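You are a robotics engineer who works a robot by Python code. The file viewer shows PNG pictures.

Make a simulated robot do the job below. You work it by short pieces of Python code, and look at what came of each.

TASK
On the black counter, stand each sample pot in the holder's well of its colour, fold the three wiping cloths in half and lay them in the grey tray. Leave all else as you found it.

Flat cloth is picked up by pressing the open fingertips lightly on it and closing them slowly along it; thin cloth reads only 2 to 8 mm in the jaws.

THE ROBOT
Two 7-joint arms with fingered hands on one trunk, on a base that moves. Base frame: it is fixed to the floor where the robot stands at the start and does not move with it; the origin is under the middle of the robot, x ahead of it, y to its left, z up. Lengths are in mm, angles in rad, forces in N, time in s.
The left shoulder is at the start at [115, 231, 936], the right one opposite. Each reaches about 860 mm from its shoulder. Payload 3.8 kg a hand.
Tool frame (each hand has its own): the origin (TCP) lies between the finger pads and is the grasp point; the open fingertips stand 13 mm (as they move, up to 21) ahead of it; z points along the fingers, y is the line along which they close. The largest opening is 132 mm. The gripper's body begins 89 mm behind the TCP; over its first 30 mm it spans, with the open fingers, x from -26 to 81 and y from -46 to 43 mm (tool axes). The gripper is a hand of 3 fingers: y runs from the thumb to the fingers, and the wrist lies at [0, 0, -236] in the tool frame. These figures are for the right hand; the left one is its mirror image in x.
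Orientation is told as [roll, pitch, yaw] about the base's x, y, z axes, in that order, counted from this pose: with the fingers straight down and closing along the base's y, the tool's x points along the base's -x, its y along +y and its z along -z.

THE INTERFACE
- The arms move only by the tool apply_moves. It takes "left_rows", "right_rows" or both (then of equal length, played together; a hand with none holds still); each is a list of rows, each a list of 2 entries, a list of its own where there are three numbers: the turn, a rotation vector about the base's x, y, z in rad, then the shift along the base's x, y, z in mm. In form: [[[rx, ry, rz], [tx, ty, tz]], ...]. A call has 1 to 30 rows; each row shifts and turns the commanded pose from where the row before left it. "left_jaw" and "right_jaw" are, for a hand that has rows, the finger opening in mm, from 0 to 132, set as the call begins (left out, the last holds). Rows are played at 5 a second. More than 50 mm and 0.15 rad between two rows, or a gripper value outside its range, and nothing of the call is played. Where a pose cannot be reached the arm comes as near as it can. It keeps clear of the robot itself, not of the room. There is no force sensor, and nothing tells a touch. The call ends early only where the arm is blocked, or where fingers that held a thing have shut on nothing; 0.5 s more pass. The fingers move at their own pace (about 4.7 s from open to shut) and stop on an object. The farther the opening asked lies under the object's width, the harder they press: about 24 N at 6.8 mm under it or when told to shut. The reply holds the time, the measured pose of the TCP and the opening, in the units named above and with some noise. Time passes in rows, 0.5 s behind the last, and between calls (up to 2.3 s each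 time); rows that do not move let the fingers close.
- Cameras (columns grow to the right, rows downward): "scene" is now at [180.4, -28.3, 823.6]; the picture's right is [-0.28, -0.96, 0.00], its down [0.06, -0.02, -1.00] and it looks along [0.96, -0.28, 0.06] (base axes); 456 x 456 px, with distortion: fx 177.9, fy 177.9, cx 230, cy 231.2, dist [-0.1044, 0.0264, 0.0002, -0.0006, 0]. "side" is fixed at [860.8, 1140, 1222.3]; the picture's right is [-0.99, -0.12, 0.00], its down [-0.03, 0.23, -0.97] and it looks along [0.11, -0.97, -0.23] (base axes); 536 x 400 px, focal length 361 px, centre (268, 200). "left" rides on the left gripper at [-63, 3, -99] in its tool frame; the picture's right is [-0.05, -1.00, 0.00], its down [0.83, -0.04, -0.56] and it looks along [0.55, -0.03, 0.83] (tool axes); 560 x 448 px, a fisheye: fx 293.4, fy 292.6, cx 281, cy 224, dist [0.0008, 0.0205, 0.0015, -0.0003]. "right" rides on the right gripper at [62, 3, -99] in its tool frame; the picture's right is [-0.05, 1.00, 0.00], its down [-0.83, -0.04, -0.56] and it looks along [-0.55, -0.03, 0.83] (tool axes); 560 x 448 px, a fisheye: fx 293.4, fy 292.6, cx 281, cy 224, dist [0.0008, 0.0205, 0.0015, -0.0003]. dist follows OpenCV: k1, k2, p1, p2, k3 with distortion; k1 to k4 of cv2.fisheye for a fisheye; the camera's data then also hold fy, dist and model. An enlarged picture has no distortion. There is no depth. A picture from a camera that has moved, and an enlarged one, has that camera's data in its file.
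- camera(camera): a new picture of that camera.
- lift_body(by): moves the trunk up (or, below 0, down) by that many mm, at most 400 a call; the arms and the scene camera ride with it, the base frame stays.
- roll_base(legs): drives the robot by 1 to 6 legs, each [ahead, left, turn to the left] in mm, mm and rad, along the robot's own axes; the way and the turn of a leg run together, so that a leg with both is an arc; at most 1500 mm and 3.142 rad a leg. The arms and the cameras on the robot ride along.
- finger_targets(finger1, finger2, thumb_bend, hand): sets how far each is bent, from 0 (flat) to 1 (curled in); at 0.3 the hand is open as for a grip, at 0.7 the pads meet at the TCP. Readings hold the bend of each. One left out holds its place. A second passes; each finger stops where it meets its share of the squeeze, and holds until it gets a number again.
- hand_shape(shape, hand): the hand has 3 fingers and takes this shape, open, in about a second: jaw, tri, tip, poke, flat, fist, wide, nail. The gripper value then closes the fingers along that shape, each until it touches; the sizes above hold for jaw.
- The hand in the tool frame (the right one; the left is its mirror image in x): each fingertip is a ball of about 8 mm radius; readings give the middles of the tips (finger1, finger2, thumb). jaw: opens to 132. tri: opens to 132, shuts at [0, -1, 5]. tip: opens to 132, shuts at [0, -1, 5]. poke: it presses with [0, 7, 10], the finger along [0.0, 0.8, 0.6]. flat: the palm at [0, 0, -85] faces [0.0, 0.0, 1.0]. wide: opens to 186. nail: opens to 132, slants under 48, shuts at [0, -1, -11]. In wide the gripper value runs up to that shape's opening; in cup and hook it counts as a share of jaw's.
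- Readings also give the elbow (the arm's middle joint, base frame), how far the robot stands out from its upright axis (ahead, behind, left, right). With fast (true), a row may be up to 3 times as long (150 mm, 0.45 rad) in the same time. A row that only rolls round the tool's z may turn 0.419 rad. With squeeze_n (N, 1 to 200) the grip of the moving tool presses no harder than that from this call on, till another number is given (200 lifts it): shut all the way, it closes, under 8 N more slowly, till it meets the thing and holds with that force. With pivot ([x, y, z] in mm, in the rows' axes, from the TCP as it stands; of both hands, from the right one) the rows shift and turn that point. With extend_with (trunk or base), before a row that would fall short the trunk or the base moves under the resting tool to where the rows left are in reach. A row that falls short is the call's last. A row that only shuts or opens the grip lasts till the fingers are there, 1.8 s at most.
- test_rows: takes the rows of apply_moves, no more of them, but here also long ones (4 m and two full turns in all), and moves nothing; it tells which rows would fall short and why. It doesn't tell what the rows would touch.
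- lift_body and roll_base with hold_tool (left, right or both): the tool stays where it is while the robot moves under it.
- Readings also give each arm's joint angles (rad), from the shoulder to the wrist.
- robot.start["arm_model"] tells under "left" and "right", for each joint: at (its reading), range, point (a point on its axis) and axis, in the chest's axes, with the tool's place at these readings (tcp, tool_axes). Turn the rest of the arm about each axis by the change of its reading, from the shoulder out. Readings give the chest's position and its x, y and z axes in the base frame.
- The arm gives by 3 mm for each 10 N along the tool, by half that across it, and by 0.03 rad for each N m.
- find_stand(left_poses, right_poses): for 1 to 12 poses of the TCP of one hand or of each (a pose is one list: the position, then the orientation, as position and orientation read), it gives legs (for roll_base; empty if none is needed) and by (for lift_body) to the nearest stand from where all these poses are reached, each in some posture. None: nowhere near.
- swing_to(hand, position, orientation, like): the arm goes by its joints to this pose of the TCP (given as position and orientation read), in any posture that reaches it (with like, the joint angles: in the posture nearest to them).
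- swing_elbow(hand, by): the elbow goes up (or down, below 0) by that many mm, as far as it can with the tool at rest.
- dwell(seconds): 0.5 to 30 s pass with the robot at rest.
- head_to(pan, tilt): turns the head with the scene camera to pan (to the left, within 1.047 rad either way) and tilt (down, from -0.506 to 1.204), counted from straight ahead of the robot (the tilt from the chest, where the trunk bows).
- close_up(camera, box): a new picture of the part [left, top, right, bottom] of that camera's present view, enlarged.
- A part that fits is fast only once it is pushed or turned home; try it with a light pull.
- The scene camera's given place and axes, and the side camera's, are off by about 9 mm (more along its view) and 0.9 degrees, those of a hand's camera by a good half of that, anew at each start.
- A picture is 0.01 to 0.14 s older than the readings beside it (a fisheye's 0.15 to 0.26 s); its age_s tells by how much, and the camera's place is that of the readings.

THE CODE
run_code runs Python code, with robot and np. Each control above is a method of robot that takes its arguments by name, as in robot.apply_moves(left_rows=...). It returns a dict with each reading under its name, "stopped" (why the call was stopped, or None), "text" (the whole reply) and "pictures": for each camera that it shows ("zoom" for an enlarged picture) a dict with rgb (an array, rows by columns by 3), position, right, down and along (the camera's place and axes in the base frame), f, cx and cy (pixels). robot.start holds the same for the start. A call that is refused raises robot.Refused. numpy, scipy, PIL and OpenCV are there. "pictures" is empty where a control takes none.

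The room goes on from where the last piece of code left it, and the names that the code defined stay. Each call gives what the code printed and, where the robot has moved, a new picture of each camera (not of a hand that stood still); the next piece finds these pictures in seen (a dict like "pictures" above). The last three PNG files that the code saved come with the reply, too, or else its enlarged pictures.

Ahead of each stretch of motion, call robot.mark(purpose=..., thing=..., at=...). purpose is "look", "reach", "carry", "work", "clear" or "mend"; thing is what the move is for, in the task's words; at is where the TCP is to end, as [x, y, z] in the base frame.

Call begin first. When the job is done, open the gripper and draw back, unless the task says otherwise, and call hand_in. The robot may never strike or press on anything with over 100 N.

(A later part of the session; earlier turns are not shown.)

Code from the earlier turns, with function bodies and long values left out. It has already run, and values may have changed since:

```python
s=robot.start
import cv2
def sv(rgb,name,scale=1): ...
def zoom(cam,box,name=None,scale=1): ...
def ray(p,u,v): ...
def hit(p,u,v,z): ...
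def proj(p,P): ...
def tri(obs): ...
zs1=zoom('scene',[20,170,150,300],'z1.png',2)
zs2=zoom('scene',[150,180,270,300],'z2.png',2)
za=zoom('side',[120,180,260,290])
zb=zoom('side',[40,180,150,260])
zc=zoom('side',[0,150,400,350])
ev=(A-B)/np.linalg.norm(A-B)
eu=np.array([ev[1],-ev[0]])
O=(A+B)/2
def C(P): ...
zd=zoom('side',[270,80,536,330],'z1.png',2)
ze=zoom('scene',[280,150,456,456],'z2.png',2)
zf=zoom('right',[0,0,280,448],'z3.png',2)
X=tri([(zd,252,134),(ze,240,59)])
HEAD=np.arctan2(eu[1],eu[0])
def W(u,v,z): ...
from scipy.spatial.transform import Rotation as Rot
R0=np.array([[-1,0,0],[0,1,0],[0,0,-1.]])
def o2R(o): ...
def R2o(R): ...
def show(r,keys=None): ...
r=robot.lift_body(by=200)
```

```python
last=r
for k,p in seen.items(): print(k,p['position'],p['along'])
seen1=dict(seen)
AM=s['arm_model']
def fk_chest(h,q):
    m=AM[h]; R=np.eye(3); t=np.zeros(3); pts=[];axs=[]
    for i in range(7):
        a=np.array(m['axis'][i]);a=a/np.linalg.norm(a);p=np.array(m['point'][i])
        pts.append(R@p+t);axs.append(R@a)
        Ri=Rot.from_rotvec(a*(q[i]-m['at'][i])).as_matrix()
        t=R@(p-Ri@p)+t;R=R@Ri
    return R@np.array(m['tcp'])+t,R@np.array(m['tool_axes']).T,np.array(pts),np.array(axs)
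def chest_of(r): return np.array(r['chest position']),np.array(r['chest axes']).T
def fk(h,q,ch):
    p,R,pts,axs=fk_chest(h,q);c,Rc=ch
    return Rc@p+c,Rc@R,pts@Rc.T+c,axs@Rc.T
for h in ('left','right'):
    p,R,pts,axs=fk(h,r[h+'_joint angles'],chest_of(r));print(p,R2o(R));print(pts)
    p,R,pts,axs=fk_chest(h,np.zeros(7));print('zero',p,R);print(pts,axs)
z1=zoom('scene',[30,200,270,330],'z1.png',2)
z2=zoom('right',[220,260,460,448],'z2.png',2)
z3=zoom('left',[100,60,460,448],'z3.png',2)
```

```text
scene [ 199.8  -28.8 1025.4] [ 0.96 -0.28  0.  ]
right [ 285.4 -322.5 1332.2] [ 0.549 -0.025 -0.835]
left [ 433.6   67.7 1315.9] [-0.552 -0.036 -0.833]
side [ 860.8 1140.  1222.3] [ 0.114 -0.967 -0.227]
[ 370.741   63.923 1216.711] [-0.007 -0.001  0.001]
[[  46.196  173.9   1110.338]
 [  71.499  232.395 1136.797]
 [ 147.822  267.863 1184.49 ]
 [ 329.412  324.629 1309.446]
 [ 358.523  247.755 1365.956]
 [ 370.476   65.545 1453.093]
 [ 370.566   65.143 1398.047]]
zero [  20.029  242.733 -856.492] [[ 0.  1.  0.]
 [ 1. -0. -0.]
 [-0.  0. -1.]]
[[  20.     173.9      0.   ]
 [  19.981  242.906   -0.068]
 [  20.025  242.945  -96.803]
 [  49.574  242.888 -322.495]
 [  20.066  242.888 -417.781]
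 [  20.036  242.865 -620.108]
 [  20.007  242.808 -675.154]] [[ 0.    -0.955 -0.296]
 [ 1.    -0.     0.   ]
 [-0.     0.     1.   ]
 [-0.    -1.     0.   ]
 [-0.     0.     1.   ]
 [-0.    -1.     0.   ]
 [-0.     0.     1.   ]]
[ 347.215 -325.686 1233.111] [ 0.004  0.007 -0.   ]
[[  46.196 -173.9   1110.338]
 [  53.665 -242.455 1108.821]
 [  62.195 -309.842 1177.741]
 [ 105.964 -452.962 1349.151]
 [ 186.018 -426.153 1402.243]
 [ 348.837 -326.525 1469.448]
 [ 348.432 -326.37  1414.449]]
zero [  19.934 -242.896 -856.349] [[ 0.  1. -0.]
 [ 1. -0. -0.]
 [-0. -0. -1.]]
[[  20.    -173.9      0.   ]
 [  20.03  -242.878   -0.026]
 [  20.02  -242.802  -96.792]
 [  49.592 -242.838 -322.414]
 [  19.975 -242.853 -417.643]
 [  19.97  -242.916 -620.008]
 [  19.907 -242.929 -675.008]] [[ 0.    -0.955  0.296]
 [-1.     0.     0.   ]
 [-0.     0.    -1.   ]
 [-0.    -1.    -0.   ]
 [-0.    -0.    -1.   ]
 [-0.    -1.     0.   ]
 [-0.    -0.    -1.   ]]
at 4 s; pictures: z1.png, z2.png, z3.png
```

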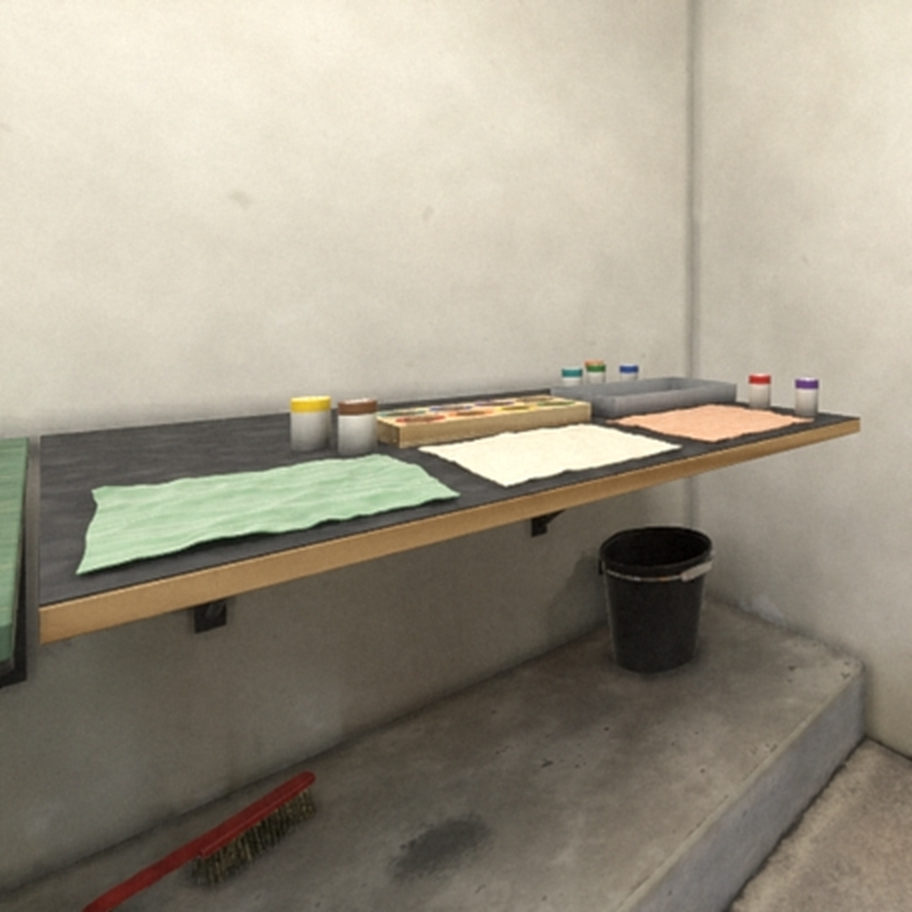

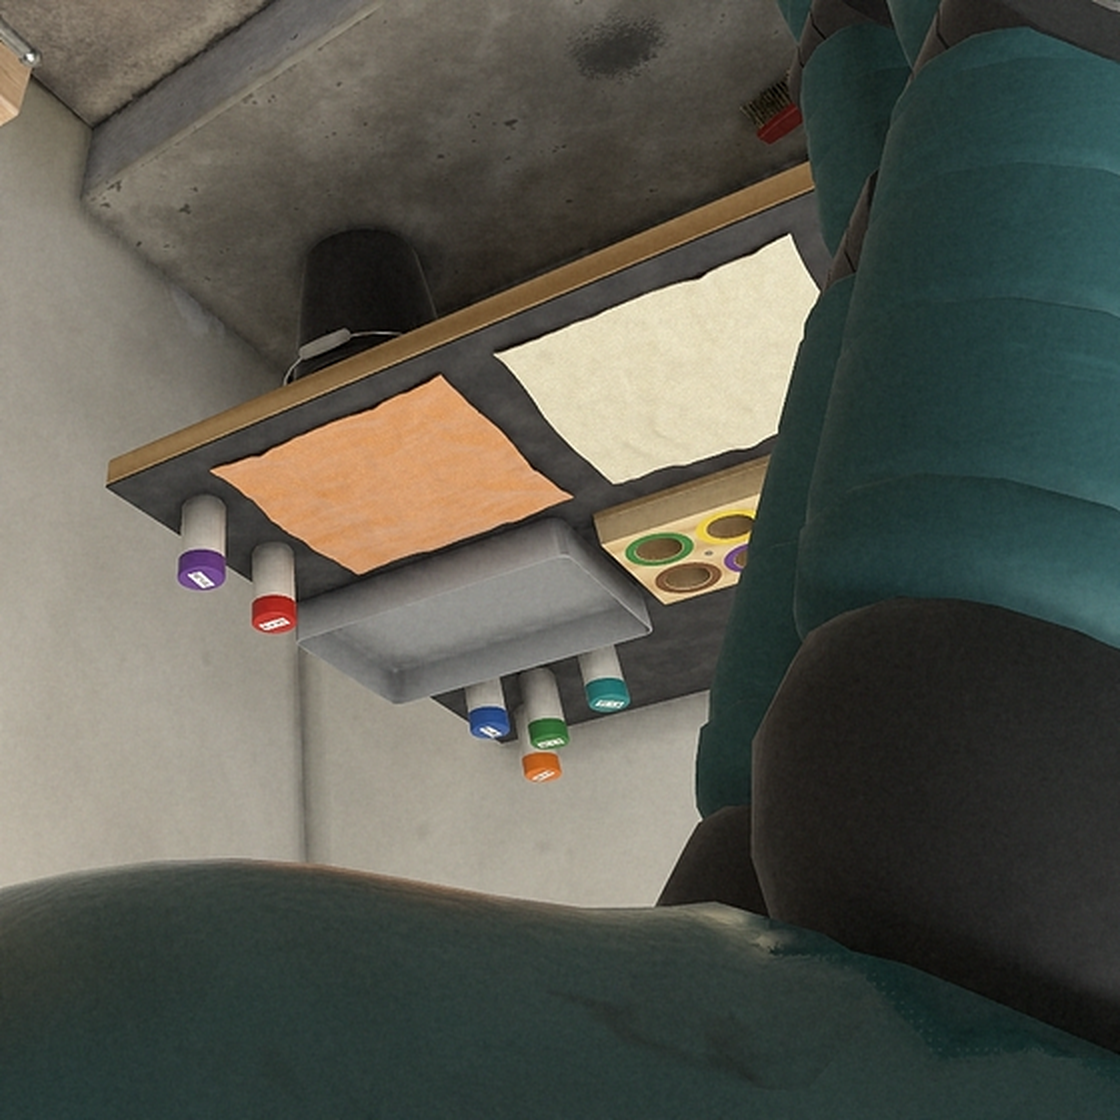

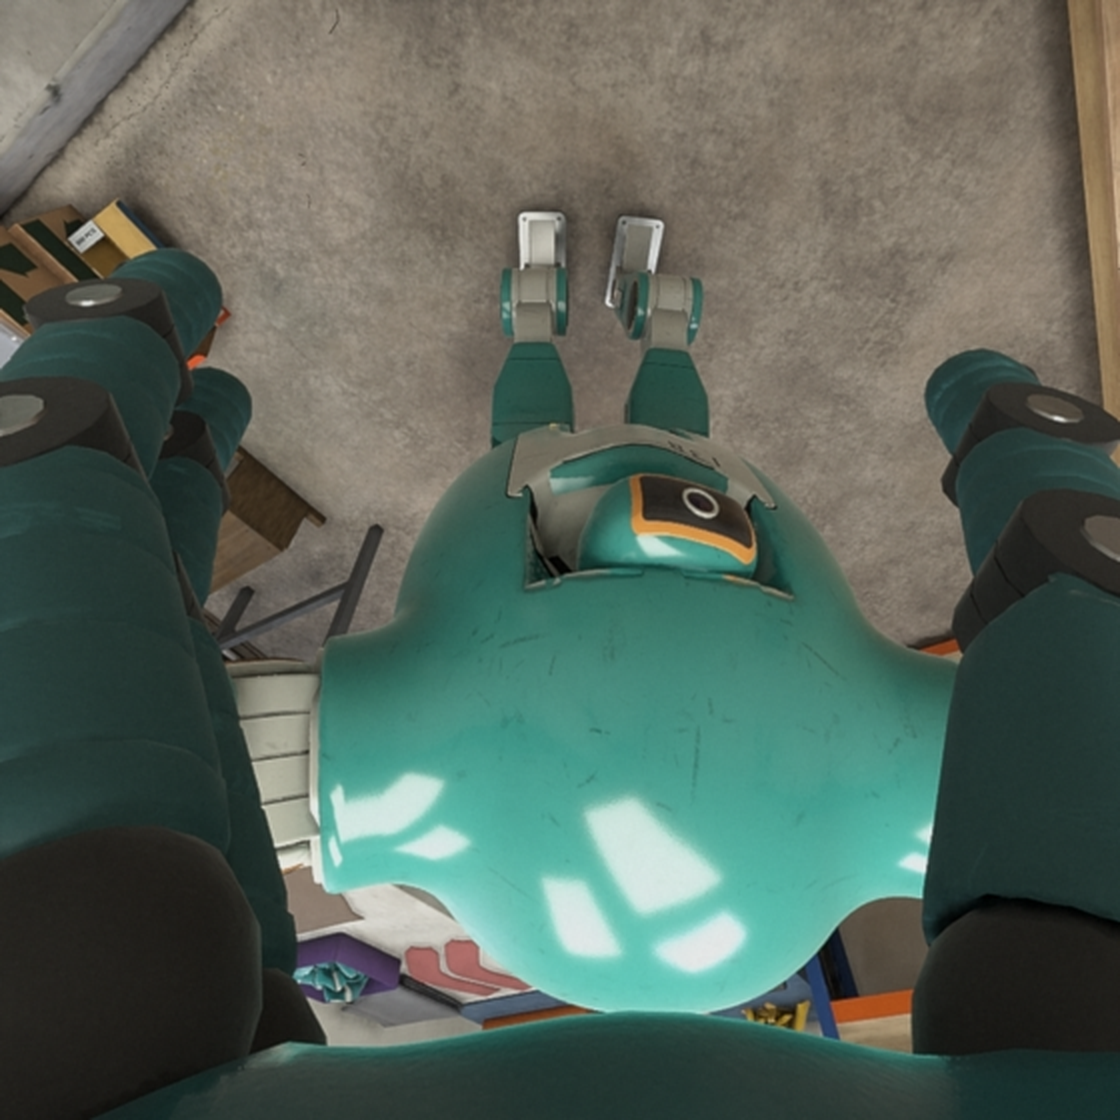

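```python
zs=z1;zr2=z2;zl=z3
zv1=zoom('right',[110,150,260,320],'z1.png',1.5)
zv2=zoom('scene',[300,215,410,305],'z2.png',2)
zv3=zoom('side',[335,150,415,210],'z3.png',1.5)
for nm,o in dict(purple=[(zr2,101.5,289),(za,401,29),(zs,403.5,190)],red=[(zr2,137,312),(za,312,38),(zs,380,188)],teal=[(zr2,304,351),(zb,350,145),(zs,286,184.5)],green=[(zr2,275,370),(zb,254,124)],blue=[(zr2,245,365),(zb,353,104),(zs,314.5,183)],orange=[(zr2,271,386),(zb,125,121)],cornerR=[(zr2,53.5,243),(za,444,68),(zs,430,209)],cornerL=[(zs,20,304),(zc,517,238)]).items():
    X=tri(o);print(nm,C(X[0]),X[1])
```

```text
purple [  79. -417.  917.] [10.0, 7.3, 14.5]
red [ 191. -418.  917.] [10.5, 8.5, 15.7]
teal [ 562. -247.  918.] [13.7, 8.4, 19.7]
green [ 622. -354.  906.] [2.0, 2.0]
blue [ 550. -383.  918.] [13.6, 8.4, 19.5]
orange [ 709. -409.  905.] [2.6, 2.6]
cornerR [   2. -473.  850.] [10.8, 8.5, 15.6]
cornerL [  7. 476. 846.] [10.6, 10.6]
at 4 s; pictures: z1.png, z2.png, z3.png
```

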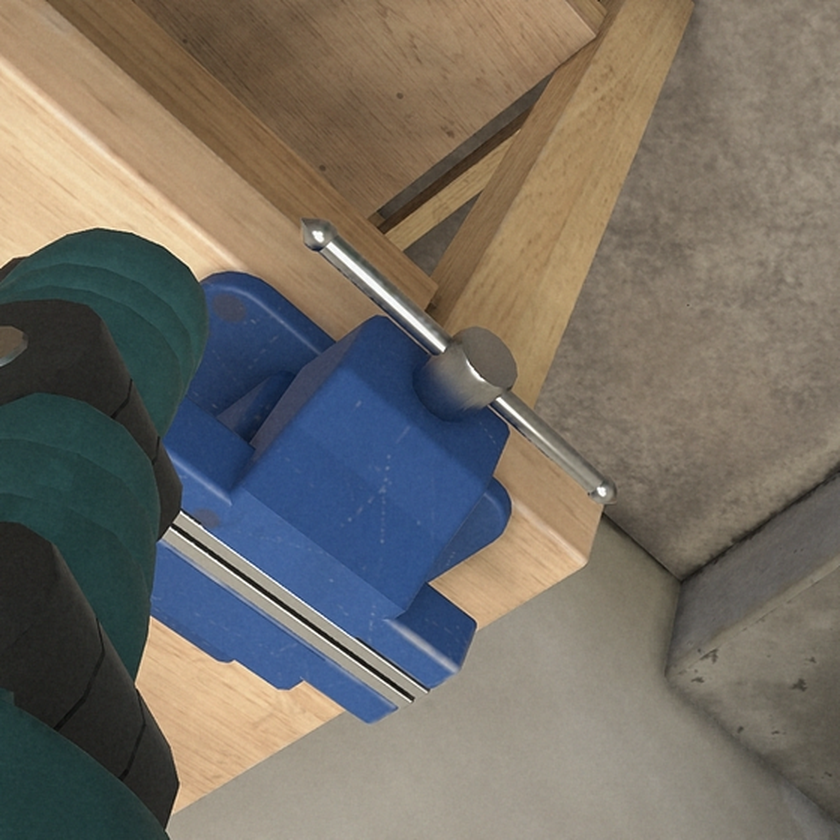

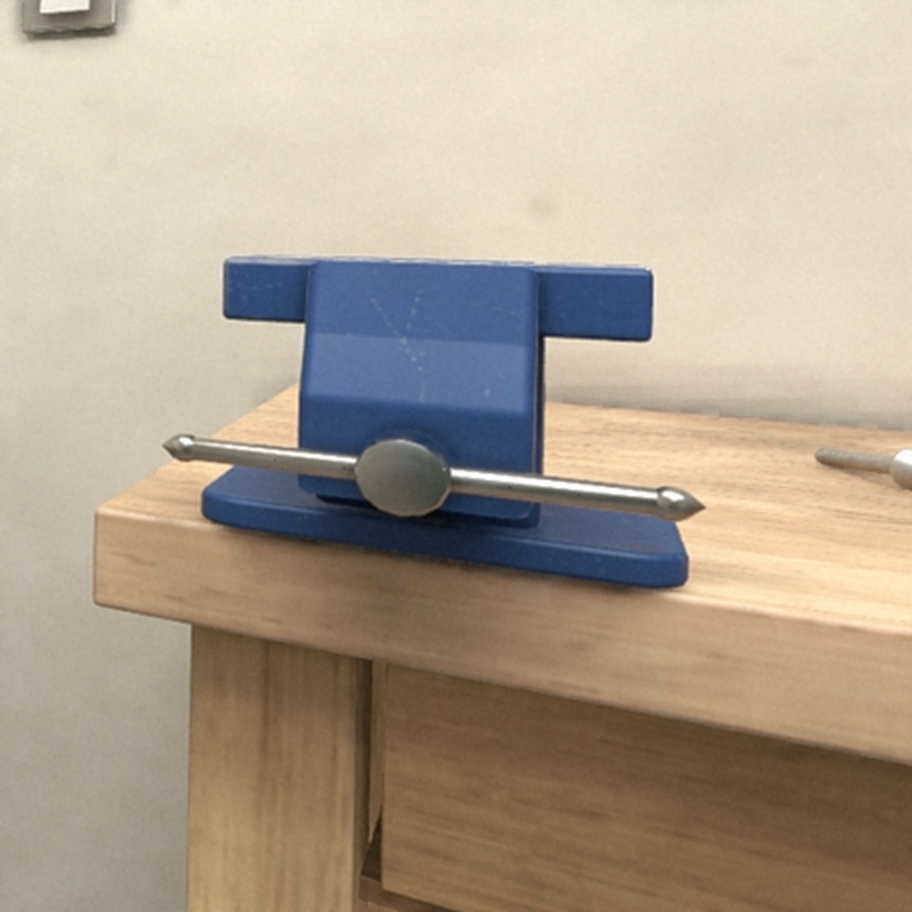

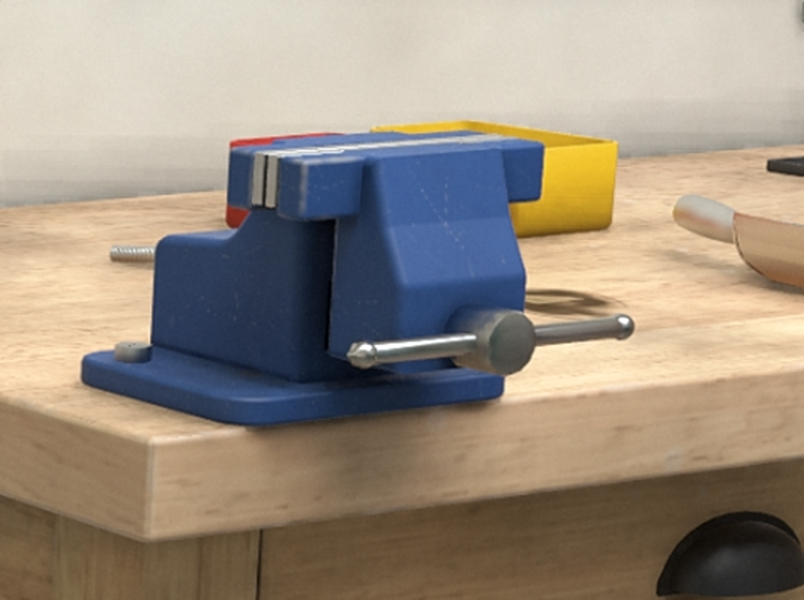

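```python
for nm,o in dict(h1=[(zv1,402,328),(zv2,91,224),(zv3,242,236)],h2=[(zv1,212,157),(zv2,338,252),(zv3,416,217)],c=[(zv1,390,377),(zv2,48,256),(zv3,101,294)]).items():
    X=tri(o);print(nm,C(X[0]),X[1])
from scipy.optimize import least_squares
RC=Rot.from_euler('z',HEAD).as_matrix()
def TR(psi,tau,rho=0):
    "tool axes in the base frame: fingers tilted tau toward azimuth psi (counter frame), rolled rho"
    return Rot.from_euler('z',HEAD+psi).as_matrix()@Rot.from_euler('y',-tau).as_matrix()@R0@Rot.from_euler('z',rho).as_matrix()
def chest_at(u,v,dh,by=200):
    pitch=np.interp(by,[0,200,267],[0.651,0.377,0.24]); x=np.interp(by,[0,200,267],[71.3,27.6,5]); z=921.8+by*0.98
    Rz=Rot.from_euler('z',HEAD+dh).as_matrix()
    return W(u,v,0)+Rz@np.array([x,0,z]),Rz@Rot.from_euler('y',pitch).as_matrix()
def ik(h,P,R,ch,q0,wq=0.3):
    rg=np.array(AM[h]['range'])
    q0=np.clip(q0,rg[:,0]+0.021,rg[:,1]-0.021)
    def f(q):
        p,Rq,_,_=fk(h,q,ch)
        return np.r_[p-P,200*Rot.from_matrix(Rq@R.T).as_rotvec(),wq*(q-q0)]
    o=least_squares(f,q0,bounds=(rg[:,0]+0.02,rg[:,1]-0.02),max_nfev=60)
    return o.x,np.linalg.norm(o.fun[:6])
pots=dict(yellow=(411,240),brown=(340,205),red=(191,-412),purple=(79,-412),teal=(562,-245),green=(622,-345),blue=(550,-378),orange=(709,-400))
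wl=dict(brown=(153,167),green=(232,157),purple=(167,190),yellow=(252,178),blue=(183,214),orange=(272,202),teal=(201,243),red=(293,229))
for k,uv in wl.items(): print(k,C(hit(za,*uv,872)))
def shoulder(h,ch): return ch[0]+ch[1]@np.array([26,231 if h=='left' else -231,38])
for st in [(-200,0,0,200),(-170,0,0,200),(-170,0,0.3,200),(-170,0,0.5,200),(-170,0,0.5,100)]:
    ch=chest_at(*st);print(st,C(shoulder('right',ch)))
    for k in ('teal','blue','green','orange'):
        P=W(*pots[k],895);sh=shoulder('right',ch);d=P-sh;psi=np.arctan2(d[1],d[0])-HEAD
        print(k,round(psi,2),[round(np.linalg.norm(P-236*TR(psi,t)[:,2]-sh)) for t in (0,.3,.5,.7,.9,1.1)])
```

```text
h1 [-464. -103.  934.] [9.6, 11.0, 8.9]
h2 [-611. -101.  935.] [10.2, 11.9, 11.1]
c [-412. -176.  887.] [9.6, 11.5, 8.7]
brown [436. -93. 872.]
green [365. -93. 872.]
purple [438. -20. 872.]
yellow [365. -21. 872.]
blue [438.  48. 872.]
orange [366.  51. 872.]
teal [439. 122. 872.]
red [369. 123. 872.]
(-200, 0, 0, 200) [-134. -231. 1144.]
teal -0.02 [696, 627, 585, 549, 522, 506]
blue -0.21 [700, 631, 588, 552, 525, 510]
green -0.15 [765, 695, 653, 617, 589, 572]
orange -0.2 [860, 791, 748, 711, 683, 665]
(-170, 0, 0, 200) [-104. -231. 1144.]
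teal -0.02 [667, 597, 555, 519, 492, 478]
blue -0.22 [671, 601, 559, 523, 496, 481]
green -0.16 [735, 666, 623, 587, 560, 544]
orange -0.2 [831, 761, 719, 682, 654, 636]
(-170, 0, 0.3, 200) [ -39. -201. 1144.]
teal -0.07 [603, 533, 491, 456, 430, 417]
blue -0.29 [615, 546, 503, 468, 442, 429]
green -0.21 [676, 607, 565, 529, 502, 487]
orange -0.26 [774, 705, 662, 626, 598, 581]
(-170, 0, 0.5, 200) [  -2. -171. 1144.]
teal -0.13 [568, 499, 457, 422, 397, 385]
blue -0.36 [589, 520, 478, 442, 417, 404]
green -0.27 [647, 578, 536, 500, 474, 459]
orange -0.31 [747, 677, 635, 598, 571, 555]
(-170, 0, 0.5, 100) [  20. -159. 1040.]
teal -0.16 [556, 485, 440, 398, 363, 340]
blue -0.39 [580, 510, 464, 422, 388, 365]
green -0.3 [636, 566, 520, 479, 445, 421]
orange -0.34 [735, 665, 619, 579, 545, 521]
at 4 s; pictures: none, as the robot has not moved
```

```python
for uv in [(590,424),(500,445),(740,455),(430,530),(820,530)]:
    print(uv,[np.round(hit(zl,uv[0]/2,uv[1]/2,z)) for z in (1000,900,850,810)])
# knees, from both heights impossible (they move); feet
print([np.round(hit(zl,u/2,v/2,10)) for u,v in [(540,210),(640,216),(610,305)]])
print([np.round(hit(zl,u/2,v/2,480)) for u,v in [(535,266),(670,276)]])
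print([np.round(hit(zl,u/2,v/2,700)) for u,v in [(492,420),(575,420),(626,420),(708,420)]])
zq=zoom('side',[440,0,536,400],'z1.png',2)
for tau in (0.9,1.1):
  for rho in (0,np.pi):
    R=TR(-0.3,tau,rho)
    r_=robot.find_stand(right_poses=[list(W(*pots['orange'],895))+list(R2o(R))]);print(tau,rho,r_['text'])
for u,v in [(380,0),(450,0),(500,0),(550,0),(600,0),(550,300),(600,300)]:
    r_=robot.find_stand(right_poses=[list(W(u,v-100,880))+list(R2o(TR(0,0)))],left_poses=[list(W(u,v+100,880))+list(R2o(TR(0,0)))]);L=r_.get('legs')
    print(u,v,r_['text'].replace('\n',' '), C(L[0][:2]) if L else None)
```

```text
(590, 424) [array([ 237.,   39., 1000.]), array([175.,  29., 900.]), array([144.,  25., 850.]), array([119.,  21., 810.])]
(500, 445) [array([ 219.,   94., 1000.]), array([151., 102., 900.]), array([117., 106., 850.]), array([ 89., 110., 810.])]
(740, 455) [array([ 218.,  -59., 1000.]), array([150., -99., 900.]), array([ 116., -119.,  850.]), array([  89., -135.,  810.])]
(430, 530) [array([ 145.,  143., 1000.]), array([ 54., 166., 900.]), array([  8., 178., 850.]), array([-28., 188., 810.])]
(820, 530) [array([ 158., -129., 1000.]), array([  71., -191.,  900.]), array([  27., -222.,  850.]), array([  -8., -247.,  810.])]
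[array([136.,  91.,  10.]), array([ 135., -117.,   10.]), array([-61., -73.,  10.])]
[array([168.,  87., 480.]), array([ 164., -103.,  480.])]
[array([ 50., 128., 700.]), array([ 55.,  29., 700.]), array([ 58., -32., 700.]), array([  63., -130.,  700.])]
0.9 0 legs: [[1050.0, -600.0, 0.0], [0.0, 0.0, 1.571]]
by: -100.0
0.9 3.141592653589793 legs: [[1050.0, -600.0, 0.0], [0.0, 0.0, 1.571]]
by: -100.0
1.1 0 legs: [[1050.0, -600.0, 0.0], [0.0, 0.0, 1.571]]
by: -100.0
1.1 3.141592653589793 legs: [[1050.0, -600.0, 0.0], [0.0, 0.0, 1.571]]
by: -100.0
380 0 legs: [[675.0, -75.0, 0.0], [0.0, 0.0, 0.524]] by: -100.0 [-200.  167.]
450 0 legs: None by: None None
500 0 legs: None by: None None
550 0 legs: None by: None None
600 0 legs: None by: None None
550 300 legs: None by: None None
600 300 legs: None by: None None
at 4 s; pictures: scene, side, z1.png
```

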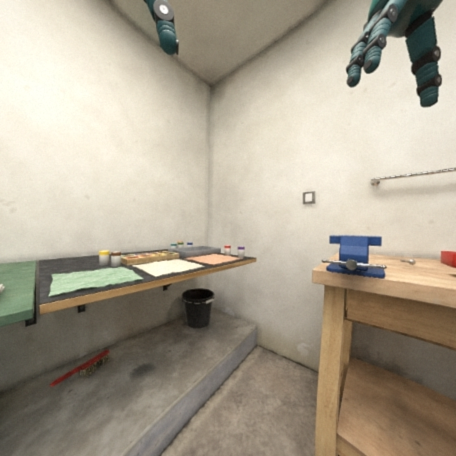

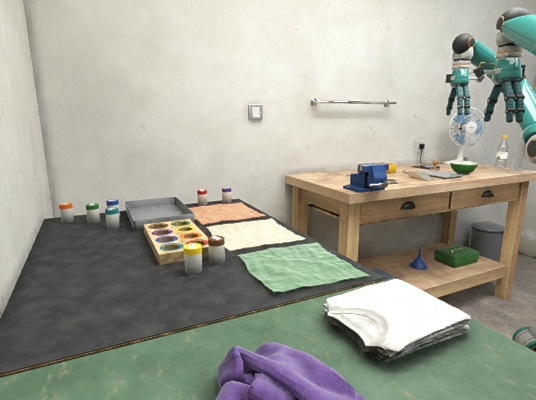

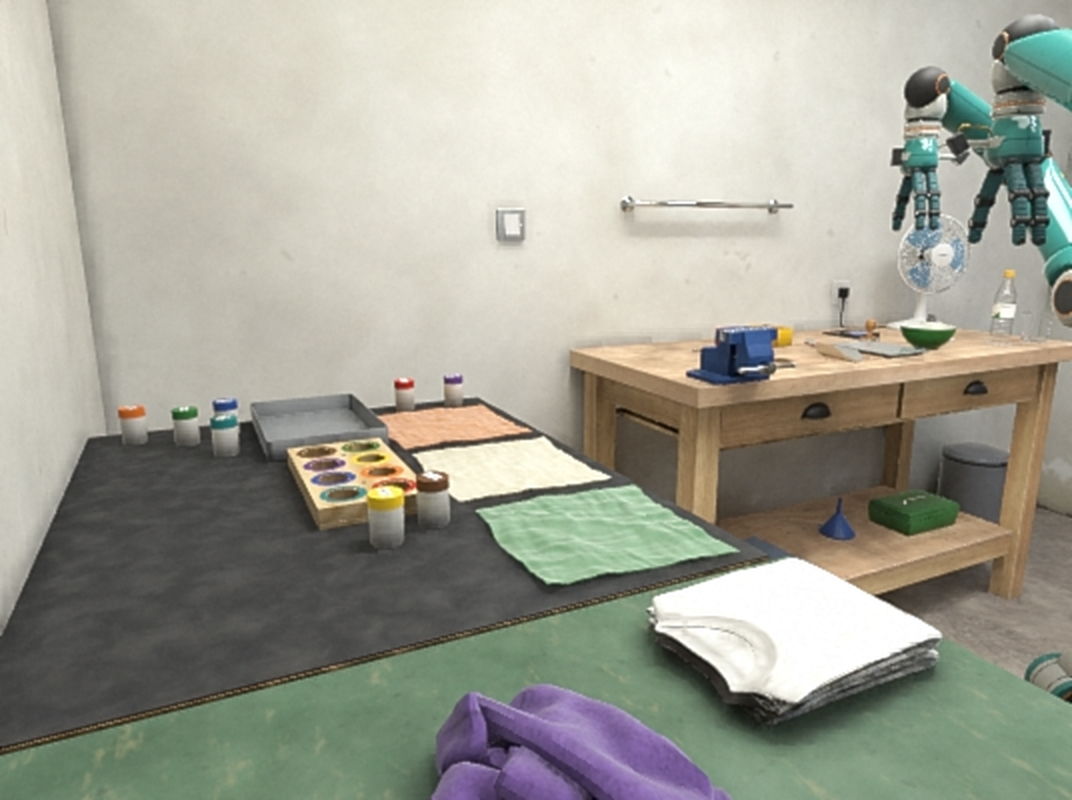

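```python
def leg_to(pose,x,y,th):
    x0,y0,t0=pose; d=np.array([x-x0,y-y0]); dt=th-t0
    a=-(t0+dt/2); k=1 if abs(dt)<1e-6 else (dt/2)/np.sin(dt/2)
    return [float(k*(np.cos(a)*d[0]-np.sin(a)*d[1])),float(k*(np.sin(a)*d[0]+np.cos(a)*d[1])),float(dt)]
def brief(r):
    print('t',r['time_s'],'stopped',r['stopped'])
    for h in ('left','right'):
        print(h,C(r[h+'_position']),np.round(r[h+'_position'],1),r[h+'_orientation'],'w',r[h+'_gripper_width'],'q',r[h+'_joint angles'],'elb',C(r[h+'_elbow']))
    b=r['robot x, y, heading'];print('base',b,C(b[:2]),round(b[2]-HEAD,3),'out',r['stands out'],'travel',r['trunk travel left (down, up)'])
T=W(-165,60,0)
robot.mark(purpose='reach',thing='sample pots on the black counter',at=[1238,-36,1233])
r=robot.roll_base(legs=[leg_to(last['robot x, y, heading'],380,20,HEAD+0.4)])
brief(r);last=r
b=r['robot x, y, heading']
if np.hypot(b[0]-380,b[1]-20)<50 and not r['stopped']:
    mid=dict(r['pictures'])
    r=robot.roll_base(legs=[leg_to(b,T[0],T[1],HEAD+0.4)]);brief(r);last=r
```

```text
t 6.6 stopped None
left [ -77.  614. 1218.] [ 532.   366.7 1218.1] [-0.007, -0.003, 0.99] w 131.9 q [2.405, 0.908, -1.014, 1.641, -0.951, 2.011, -0.065] elb [-216.  837. 1310.]
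right [  55.  247. 1234.] [ 844.   132.3 1233.6] [0.005, 0.005, 0.986] w 131.9 q [0.377, 2.384, 0.559, 1.607, 2.454, -1.913, -1.018] elb [-115.   34. 1349.]
base [381.6, 22.3, 0.991] [-392.  409.] 0.408 out [450.0, 280.0, 400.0, 530.0] travel [-415.0, 66.0]
t 15.1 stopped stopped in leg 1: the robot was blocked (the scanner: something stands in the base's way); the commanded pose is now the measured one
left [ 145.  271. 1218.] [ 905.5  202.3 1217.8] [-0.007, -0.004, 0.981] w 131.9 q [2.405, 0.908, -1.014, 1.641, -0.951, 2.011, -0.063] elb [   6.  496. 1310.]
right [ 273.  -97. 1233.] [1215.7  -34.5 1233.3] [0.005, 0.005, 0.977] w 131.9 q [0.377, 2.384, 0.559, 1.606, 2.454, -1.913, -1.018] elb [ 100. -308. 1349.]
base [748.9, -139.8, 0.978] [-174.   72.] 0.395 out [450.0, 280.0, 400.0, 530.0] travel [-415.0, 66.0]
at 15 s; pictures: scene, right, left, side
```

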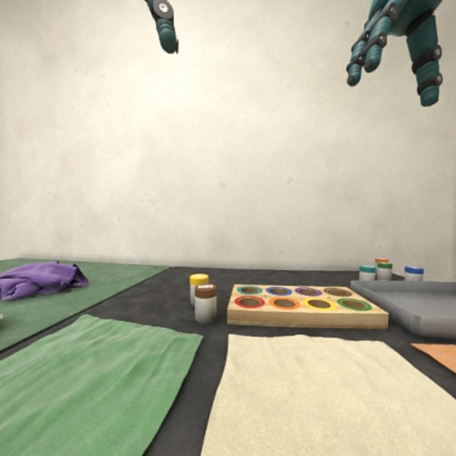

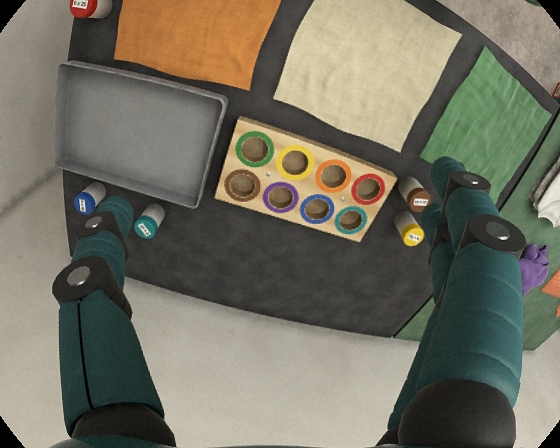

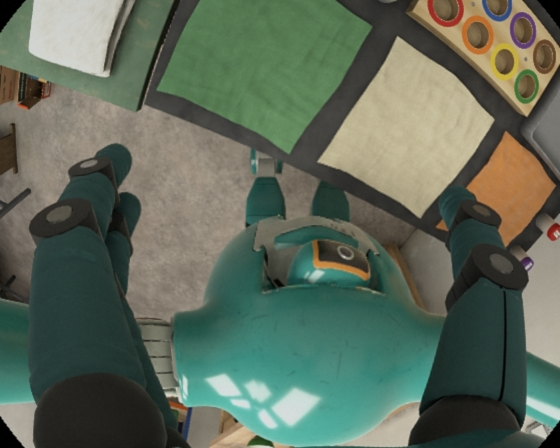

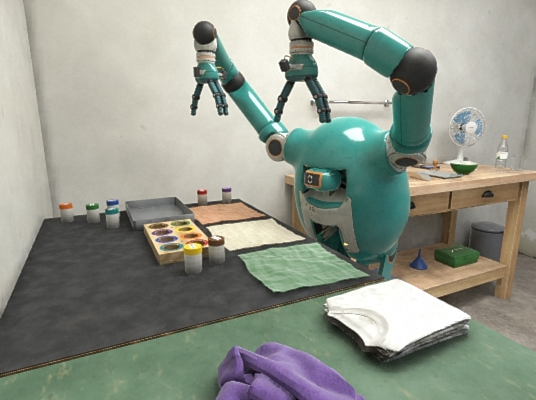

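```python
seen2=dict(seen)
a1=zoom('right',[205,100,435,260],'z1.png',2)
a2=zoom('left',[400,0,560,130],'z2.png',2)
a3=zoom('scene',[180,230,400,350],'z3.png',2)
for z in (a1,a2,a3): print({a:(b if a!='rgb' else b.shape) for a,b in z.items()})
```

```text
{'position': array([1178.7,  -83.9, 1332.4]), 'right': array([-0.799,  0.601,  0.004]), 'down': array([0.503, 0.666, 0.55 ]), 'along': array([ 0.328,  0.442, -0.835]), 'f': 621.7, 'cx': 175.4, 'cy': 392.6, 'age_s': 0.205, 'rgb': (560, 560, 3)}
{'position': array([ 937.2,  256.1, 1316.6]), 'right': array([ 0.859, -0.512,  0.008]), 'down': array([-0.43 , -0.714,  0.553]), 'along': array([-0.277, -0.478, -0.833]), 'f': 312.5, 'cx': -110.3, 'cy': 669.9, 'age_s': 0.157, 'rgb': (560, 560, 3)}
{'position': array([ 887.1,    9.1, 1025.3]), 'right': array([ 0.641, -0.767,  0.   ]), 'down': array([-0.001, -0.   , -1.   ]), 'along': array([ 0.767,  0.641, -0.001]), 'f': 335.1, 'cx': 99.0, 'cy': 104.7, 'age_s': 0.046, 'rgb': (456, 456, 3)}
at 15 s; pictures: z1.png, z2.png, z3.png
```

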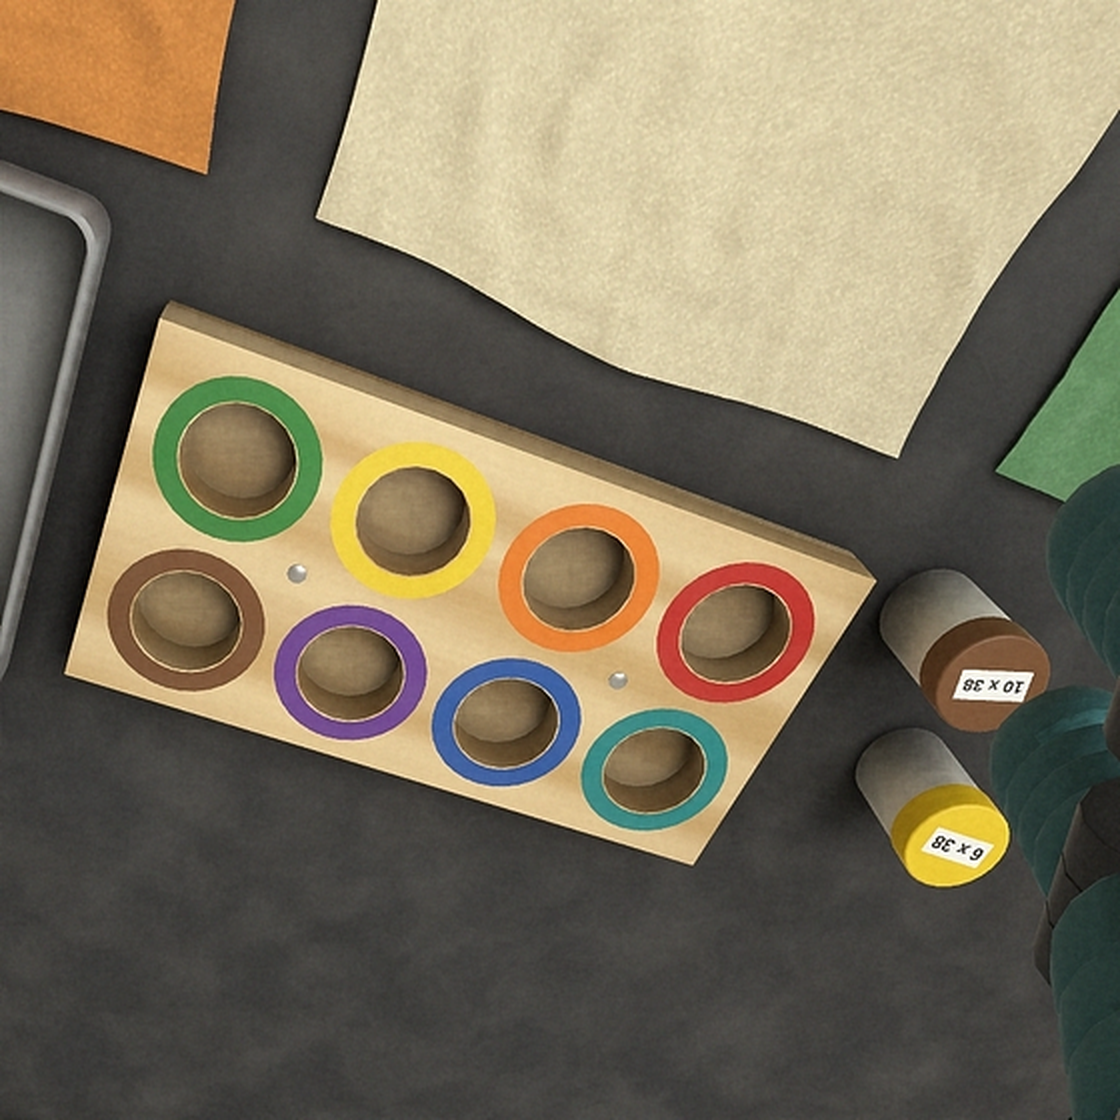

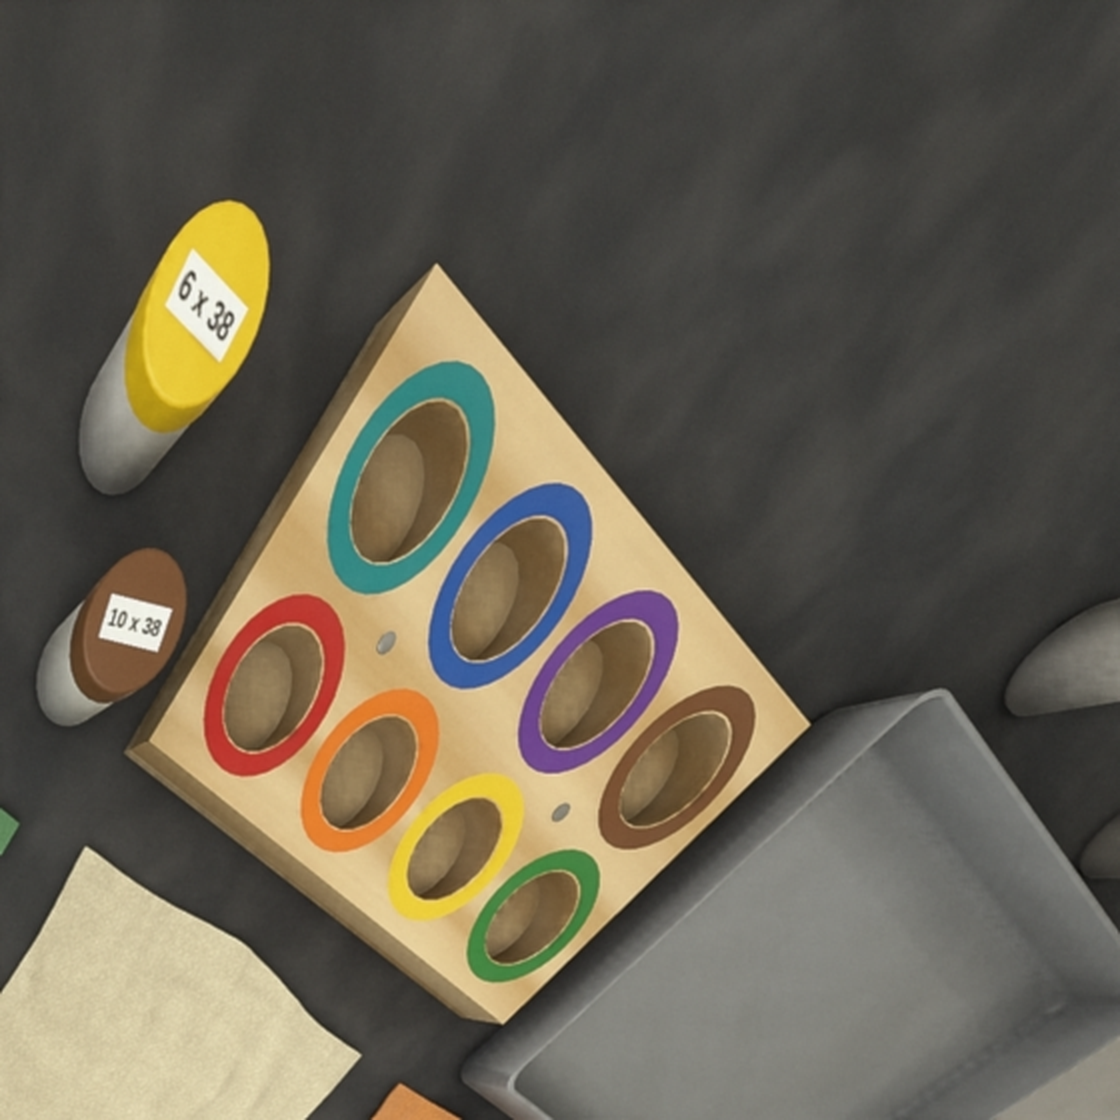

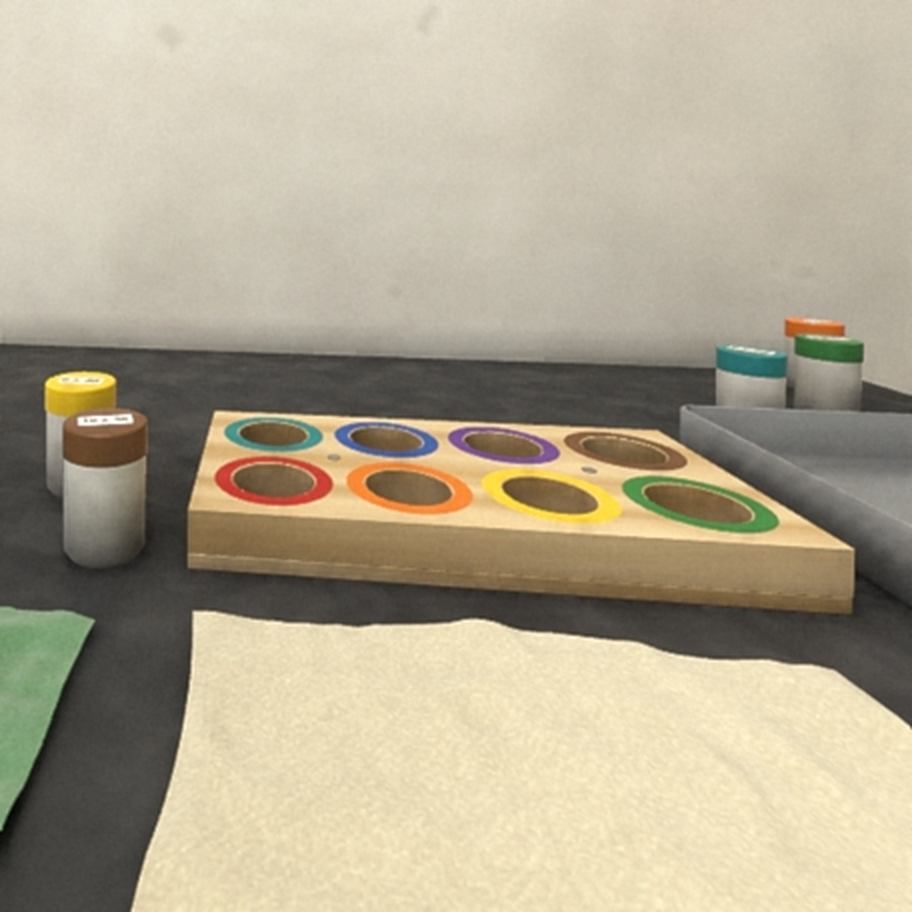

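```python
OBS=[]
def add(cam,p,pts,sc=1,sig=0.8,view=None):
    q={k:v for k,v in p.items() if k!='rgb'}
    view=view or (cam,)+tuple(np.round(np.array(p['position'])/4).astype(int))
    for n,(u,v) in pts.items(): OBS.append((cam,q,(u+0.5)/sc-0.5,(v+0.5)/sc-0.5,n,sig,view))
add('right',a1,dict(Hg=(160,316),Hr=(877,580),Ht=(694,865),Hb=(65,673),S1=(297,573),S2=(618,680),wR=(316,216),wL=(899,458),oL=(207,174),gR=(996,472),brown=(993,687),yellow=(957,848)),2)
add('left',a2,dict(Ht=(437,263),Hr=(151,741),Hg=(502,1024),Hb=(810,725),S1=(561,812),S2=(386,642),wL=(86,846),wR=(361,1055),oL=(399,1083),gR=(19,823),yellow=(207,305),brown=(135,623),Hr0=(125,753)),2)
add('scene',a3,dict(Ht=(215,411),Hr=(189,511),Hg=(854,548),S1=(589,470),S2=(334,457),yellow=(80,380),brown=(106,420),Hr0=(188,567),Hg0=(852,612),wL=(194,611),gR=(95,621),teal=(752,348),green=(829,338),orange=(814,321)),2)
add('right',a1,dict(Hg0=(171,300),Hr0=(853,550)),2,1.5)
add('side',za,dict(Hb=(101,161),Hg=(267,141),Ht=(155,270),S1=(201,173),S2=(238,222),yellow=(278,240),brown=(363,210),red=(312,37),purple=(401,29),cR=(444,68),wR=(328,172),wL=(414,258),gR=(442,273),oL=(315,162)),1,1.2)
add('side',zb,dict(teal=(349,145),green=(254,124),blue=(353,104),orange=(125,121)),1,1.5)
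add('right',zr2,dict(purple=(203,579),red=(274,624),teal=(608,703),green=(550,742),blue=(490,731),orange=(543,774),cR=(107,486),Hb=(666,604),S1=(709,553),oL=(573,496),wR=(611,484)),2,1.0)
add('scene',zs,dict(purple=(807,380),red=(760,376),teal=(572,369),blue=(629,366),cR=(860,418),yellow=(310,399),brown=(358,402),gR=(390,456),wL=(419,448)),2,1.0)
add('scene',zs1,dict(yellow=(620,359),brown=(700,357)),2,1.0)
add('scene',zs2,dict(red=(588,349),purple=(686,345),teal=(194,353),green=(245,360),blue=(313,360),cR=(797,424)),2,1.0)
CAMS=['right','left','scene','side']
CAL={c:np.zeros(6) for c in CAMS}
def corr(p,c,dv=None):
    x=CAL[c] if isinstance(c,str) else c
    M=np.stack([p['right'],p['down'],p['along']],1).astype(float)
    U,_,Vt=np.linalg.svd(M);M=U@Vt
    q=dict(p);q['position']=np.array(p['position'])+M@x[:3];M2=M@Rot.from_rotvec(x[3:]).as_matrix()
    if dv is not None:
        q['position']=q['position']+dv[:3];M2=Rot.from_rotvec(dv[3:]).as_matrix()@M2
    q['right'],q['down'],q['along']=M2.T
    return q
PT={}
FIXED={}
def bundle(verbose=True,extra=None):
    names=sorted({o[4] for o in OBS if o[4] not in FIXED}); views=sorted({o[6] for o in OBS if o[0]!='side'},key=str)
    for n in names:
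        if n not in PT: PT[n]=tri([(corr(o[1],o[0]),o[2],o[3]) for o in OBS if o[4]==n])[0]
    x0=np.r_[np.concatenate([CAL[c] for c in CAMS]),np.concatenate([PT[n] for n in names]),np.zeros(6*len(views))]
    groups={}
    for o in OBS: groups.setdefault(id(o[1]),[]).append(o)
    def unpack(x):
        cal={c:x[6*i:6*i+6] for i,c in enumerate(CAMS)}
        P={n:x[24+3*i:27+3*i] for i,n in enumerate(names)};P.update(FIXED)
        k=24+3*len(names);V={v:x[k+6*i:k+6*i+6] for i,v in enumerate(views)}
        return cal,P,V
    def f(x):
        cal,P,V=unpack(x);res=[]
        for g in groups.values():
            o=g[0];q=corr(o[1],cal[o[0]],V.get(o[6]))
            e=proj(q,[P[o[4]] for o in g])-np.array([[o[2],o[3]] for o in g])
            res.append((e/np.array([o[5] for o in g])[:,None]).ravel())
        for c in CAMS:
            a,b=(3,0.006) if c in('right','left') else (6,0.011)
            res.append(cal[c]/np.array([a]*3+[b]*3))
        for v in views: res.append(V[v]/np.array([1.5]*3+[0.003]*3))
        if extra: res.append(extra(cal,P))
        return np.concatenate(res)
    o=least_squares(f,x0,loss='soft_l1',x_scale=np.r_[np.tile([1,1,1,.003,.003,.003],4),np.ones(3*len(names)),np.tile([1,1,1,.003,.003,.003],len(views))],max_nfev=40)
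    cal,P,V=unpack(o.x)
    CAL.update(cal);PT.update(P)
    if verbose:
        print('rms',np.sqrt(np.mean(o.fun**2)))
        for c in CAMS: print(c,cal[c][:3],cal[c][3:]*1000)
        for n in names: print(n,C1(P[n]),end='; ')
        print()
        for g in groups.values():
            o_=g[0];q=corr(o_[1],cal[o_[0]],V.get(o_[6]))
            for o_ in g:
                e=proj(q,P[o_[4]])[0]-[o_[2],o_[3]]
                if np.linalg.norm(e)>3*o_[5]: print('outlier',o_[0],o_[4],e)
    return V
def C1(P): P=np.array(P);return np.round([(P[:2]-O)@eu,(P[:2]-O)@ev,P[2]],1)
V=bundle()
```

```text
rms 0.4394326352100961
right [ 0.085  4.329 -0.383] [-5.514  2.688 -3.245]
left [-2.149  4.824  5.496] [-9.858 -3.633 -5.781]
scene [ 0.457  0.294 -7.011] [-17.604   3.697  -6.315]
side [-4.513  3.299  1.646] [  1.868 -14.614   0.192]
Hb [ 497.  -142.   871.5]; Hg [ 343.4 -142.1  870.7]; Hg0 [ 343.7 -141.8  841.6]; Hr [344.1 157.9 870.3]; Hr0 [343.9 158.  842. ]; Ht [497.7 158.  871.2]; S1 [421.1 -64.4 870.7]; S2 [421.3  80.1 870.7]; blue [ 576.8 -398.6  908.5]; brown [356.9 203.7 909.1]; cR [  22.3 -498.8  837.7]; gR [293.2 191.9 844.7]; green [ 647.4 -360.   908.5]; oL [ 297.4 -140.8  843.7]; orange [ 735.  -412.9  908.6]; purple [ 100.7 -440.   907.3]; red [ 213.6 -439.   907.9]; teal [ 586.9 -258.9  908.8]; wL [301.7 150.6 846.2]; wR [297.  -99.7 844.8]; yellow [428.7 237.9 909.3];
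at 15 s; pictures: none, as the robot has not moved
```

```python
def viewkey(cam,p): return (cam,)+tuple(np.round(np.array(p['position'])/4).astype(int))
def cc(p,cam,useV=True): return corr(p,cam,V.get(viewkey(cam,p)) if useV else None)
def ortho(p,u0,u1,v0,v1,z,res=0.5):
    "top view: rows = u from far to near, columns = v from left to right"
    us=np.arange(u1,u0,-res);vs=np.arange(v1,v0,-res)
    UU,VV=np.meshgrid(us,vs,indexing='ij')
    P=np.stack([O[0]+eu[0]*UU+ev[0]*VV,O[1]+eu[1]*UU+ev[1]*VV,np.full(UU.shape,float(z))],-1).reshape(-1,3)
    px=proj(p,P).reshape(*UU.shape,2).astype(np.float32)
    return cv2.remap(p['rgb'],px[...,0],px[...,1],cv2.INTER_CUBIC)
def grid(im,u0,u1,v0,v1,res,step=50):
    im=im.copy()
    for u in range(int(np.ceil(u0/step))*step,int(u1)+1,step):
        y=int(round((u1-u)/res));cv2.line(im,(0,y),(im.shape[1],y),(255,0,255),1);cv2.putText(im,str(u),(2,y-2),0,0.45,(255,255,255),1)
    for v in range(int(np.ceil(v0/step))*step,int(v1)+1,step):
        x=int(round((v1-v)/res));cv2.line(im,(x,0),(x,im.shape[0]),(255,0,255),1);cv2.putText(im,str(v),(x+2,12),0,0.45,(255,255,255),1)
    return im
def circ(xy):
    A_=np.c_[2*xy,np.ones(len(xy))];s_=np.linalg.lstsq(A_,(xy**2).sum(1),rcond=None)[0]
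    return s_[:2],np.sqrt(s_[2]+s_[:2]@s_[:2])
def edgecircle(im,c,r0,r1,res):
    "strongest colour edge between radii r0,r1 (mm) about pixel c"
    f=cv2.GaussianBlur(cv2.cvtColor(im,cv2.COLOR_RGB2LAB).astype(np.float32),(0,0),1)
    c=np.array(c,float)
    for it in range(3):
        an=np.linspace(0,2*np.pi,90,endpoint=False);rs=np.arange(r0/res,r1/res,0.5)
        X=(c[0]+np.outer(np.cos(an),rs)).astype(np.float32);Y=(c[1]+np.outer(np.sin(an),rs)).astype(np.float32)
        g=np.linalg.norm(np.gradient(cv2.remap(f,X,Y,cv2.INTER_LINEAR),axis=1),axis=2);k=g.argmax(1)
        xy=np.c_[X[np.arange(90),k],Y[np.arange(90),k]].astype(float)
        o=least_squares(lambda x:np.hypot(*(xy-x[:2]).T)-x[2],[*c,(r0+r1)/2/res],loss='cauchy',f_scale=0.4/res)
        c=o.x[:2]
    return c,o.x[2]*res,np.mean(np.abs(o.fun)*res<0.7)
q=cc(a1,'right')
im=ortho(q,320,520,-160,280,871,0.4);sv(grid(im,320,520,-160,280,0.4),'z1.png')
WELL={}
for k,(u,v) in dict(brown=(457,-100),green=(385,-100),purple=(457,-28),yellow=(385,-28),blue=(457,44),orange=(385,44),teal=(457,116),red=(385,116)).items():
    c,rr,ok=edgecircle(im,((280-v)/.4,(520-u)/.4),29,36,.4);c2,r2,ok2=edgecircle(im,c,19,27,.4)
    WELL[k]=np.array([520-c[1]*.4,280-c[0]*.4]);print(k,WELL[k],round(rr,1),ok,round(r2,1),ok2)
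im=ortho(q,320,520,-160,280,909,0.4);sv(grid(im,320,520,-160,280,0.4),'z2.png')
for k in ('brown','yellow'):
    u,v,_=C1(PT[k]);c,rr,ok=edgecircle(im,((280-v)/.4,(520-u)/.4),17,26,.4);print(k,520-c[1]*.4,280-c[0]*.4,rr,ok)
```

```text
brown [ 457.117 -100.529] 32.4 1.0 22.9 0.9444444444444444
green [ 385.002 -100.51 ] 32.4 1.0 22.3 0.9444444444444444
purple [457.183 -28.443] 32.4 1.0 22.9 0.9444444444444444
yellow [385.022 -28.417] 32.5 1.0 22.5 1.0
blue [457.218  43.679] 32.4 1.0 22.8 0.8333333333333334
orange [385.053  43.647] 32.4 1.0 22.3 1.0
teal [457.286 115.797] 32.4 1.0 22.2 0.9333333333333333
red [385.1   115.753] 32.4 1.0 22.7 0.8888888888888888
brown 356.1920829894021 202.82680887367974 21.609497107467444 0.7777777777777778
yellow 427.9711032658102 236.59516227794623 21.79412836297424 0.9111111111111111
at 15 s; pictures: z1.png, z2.png
```

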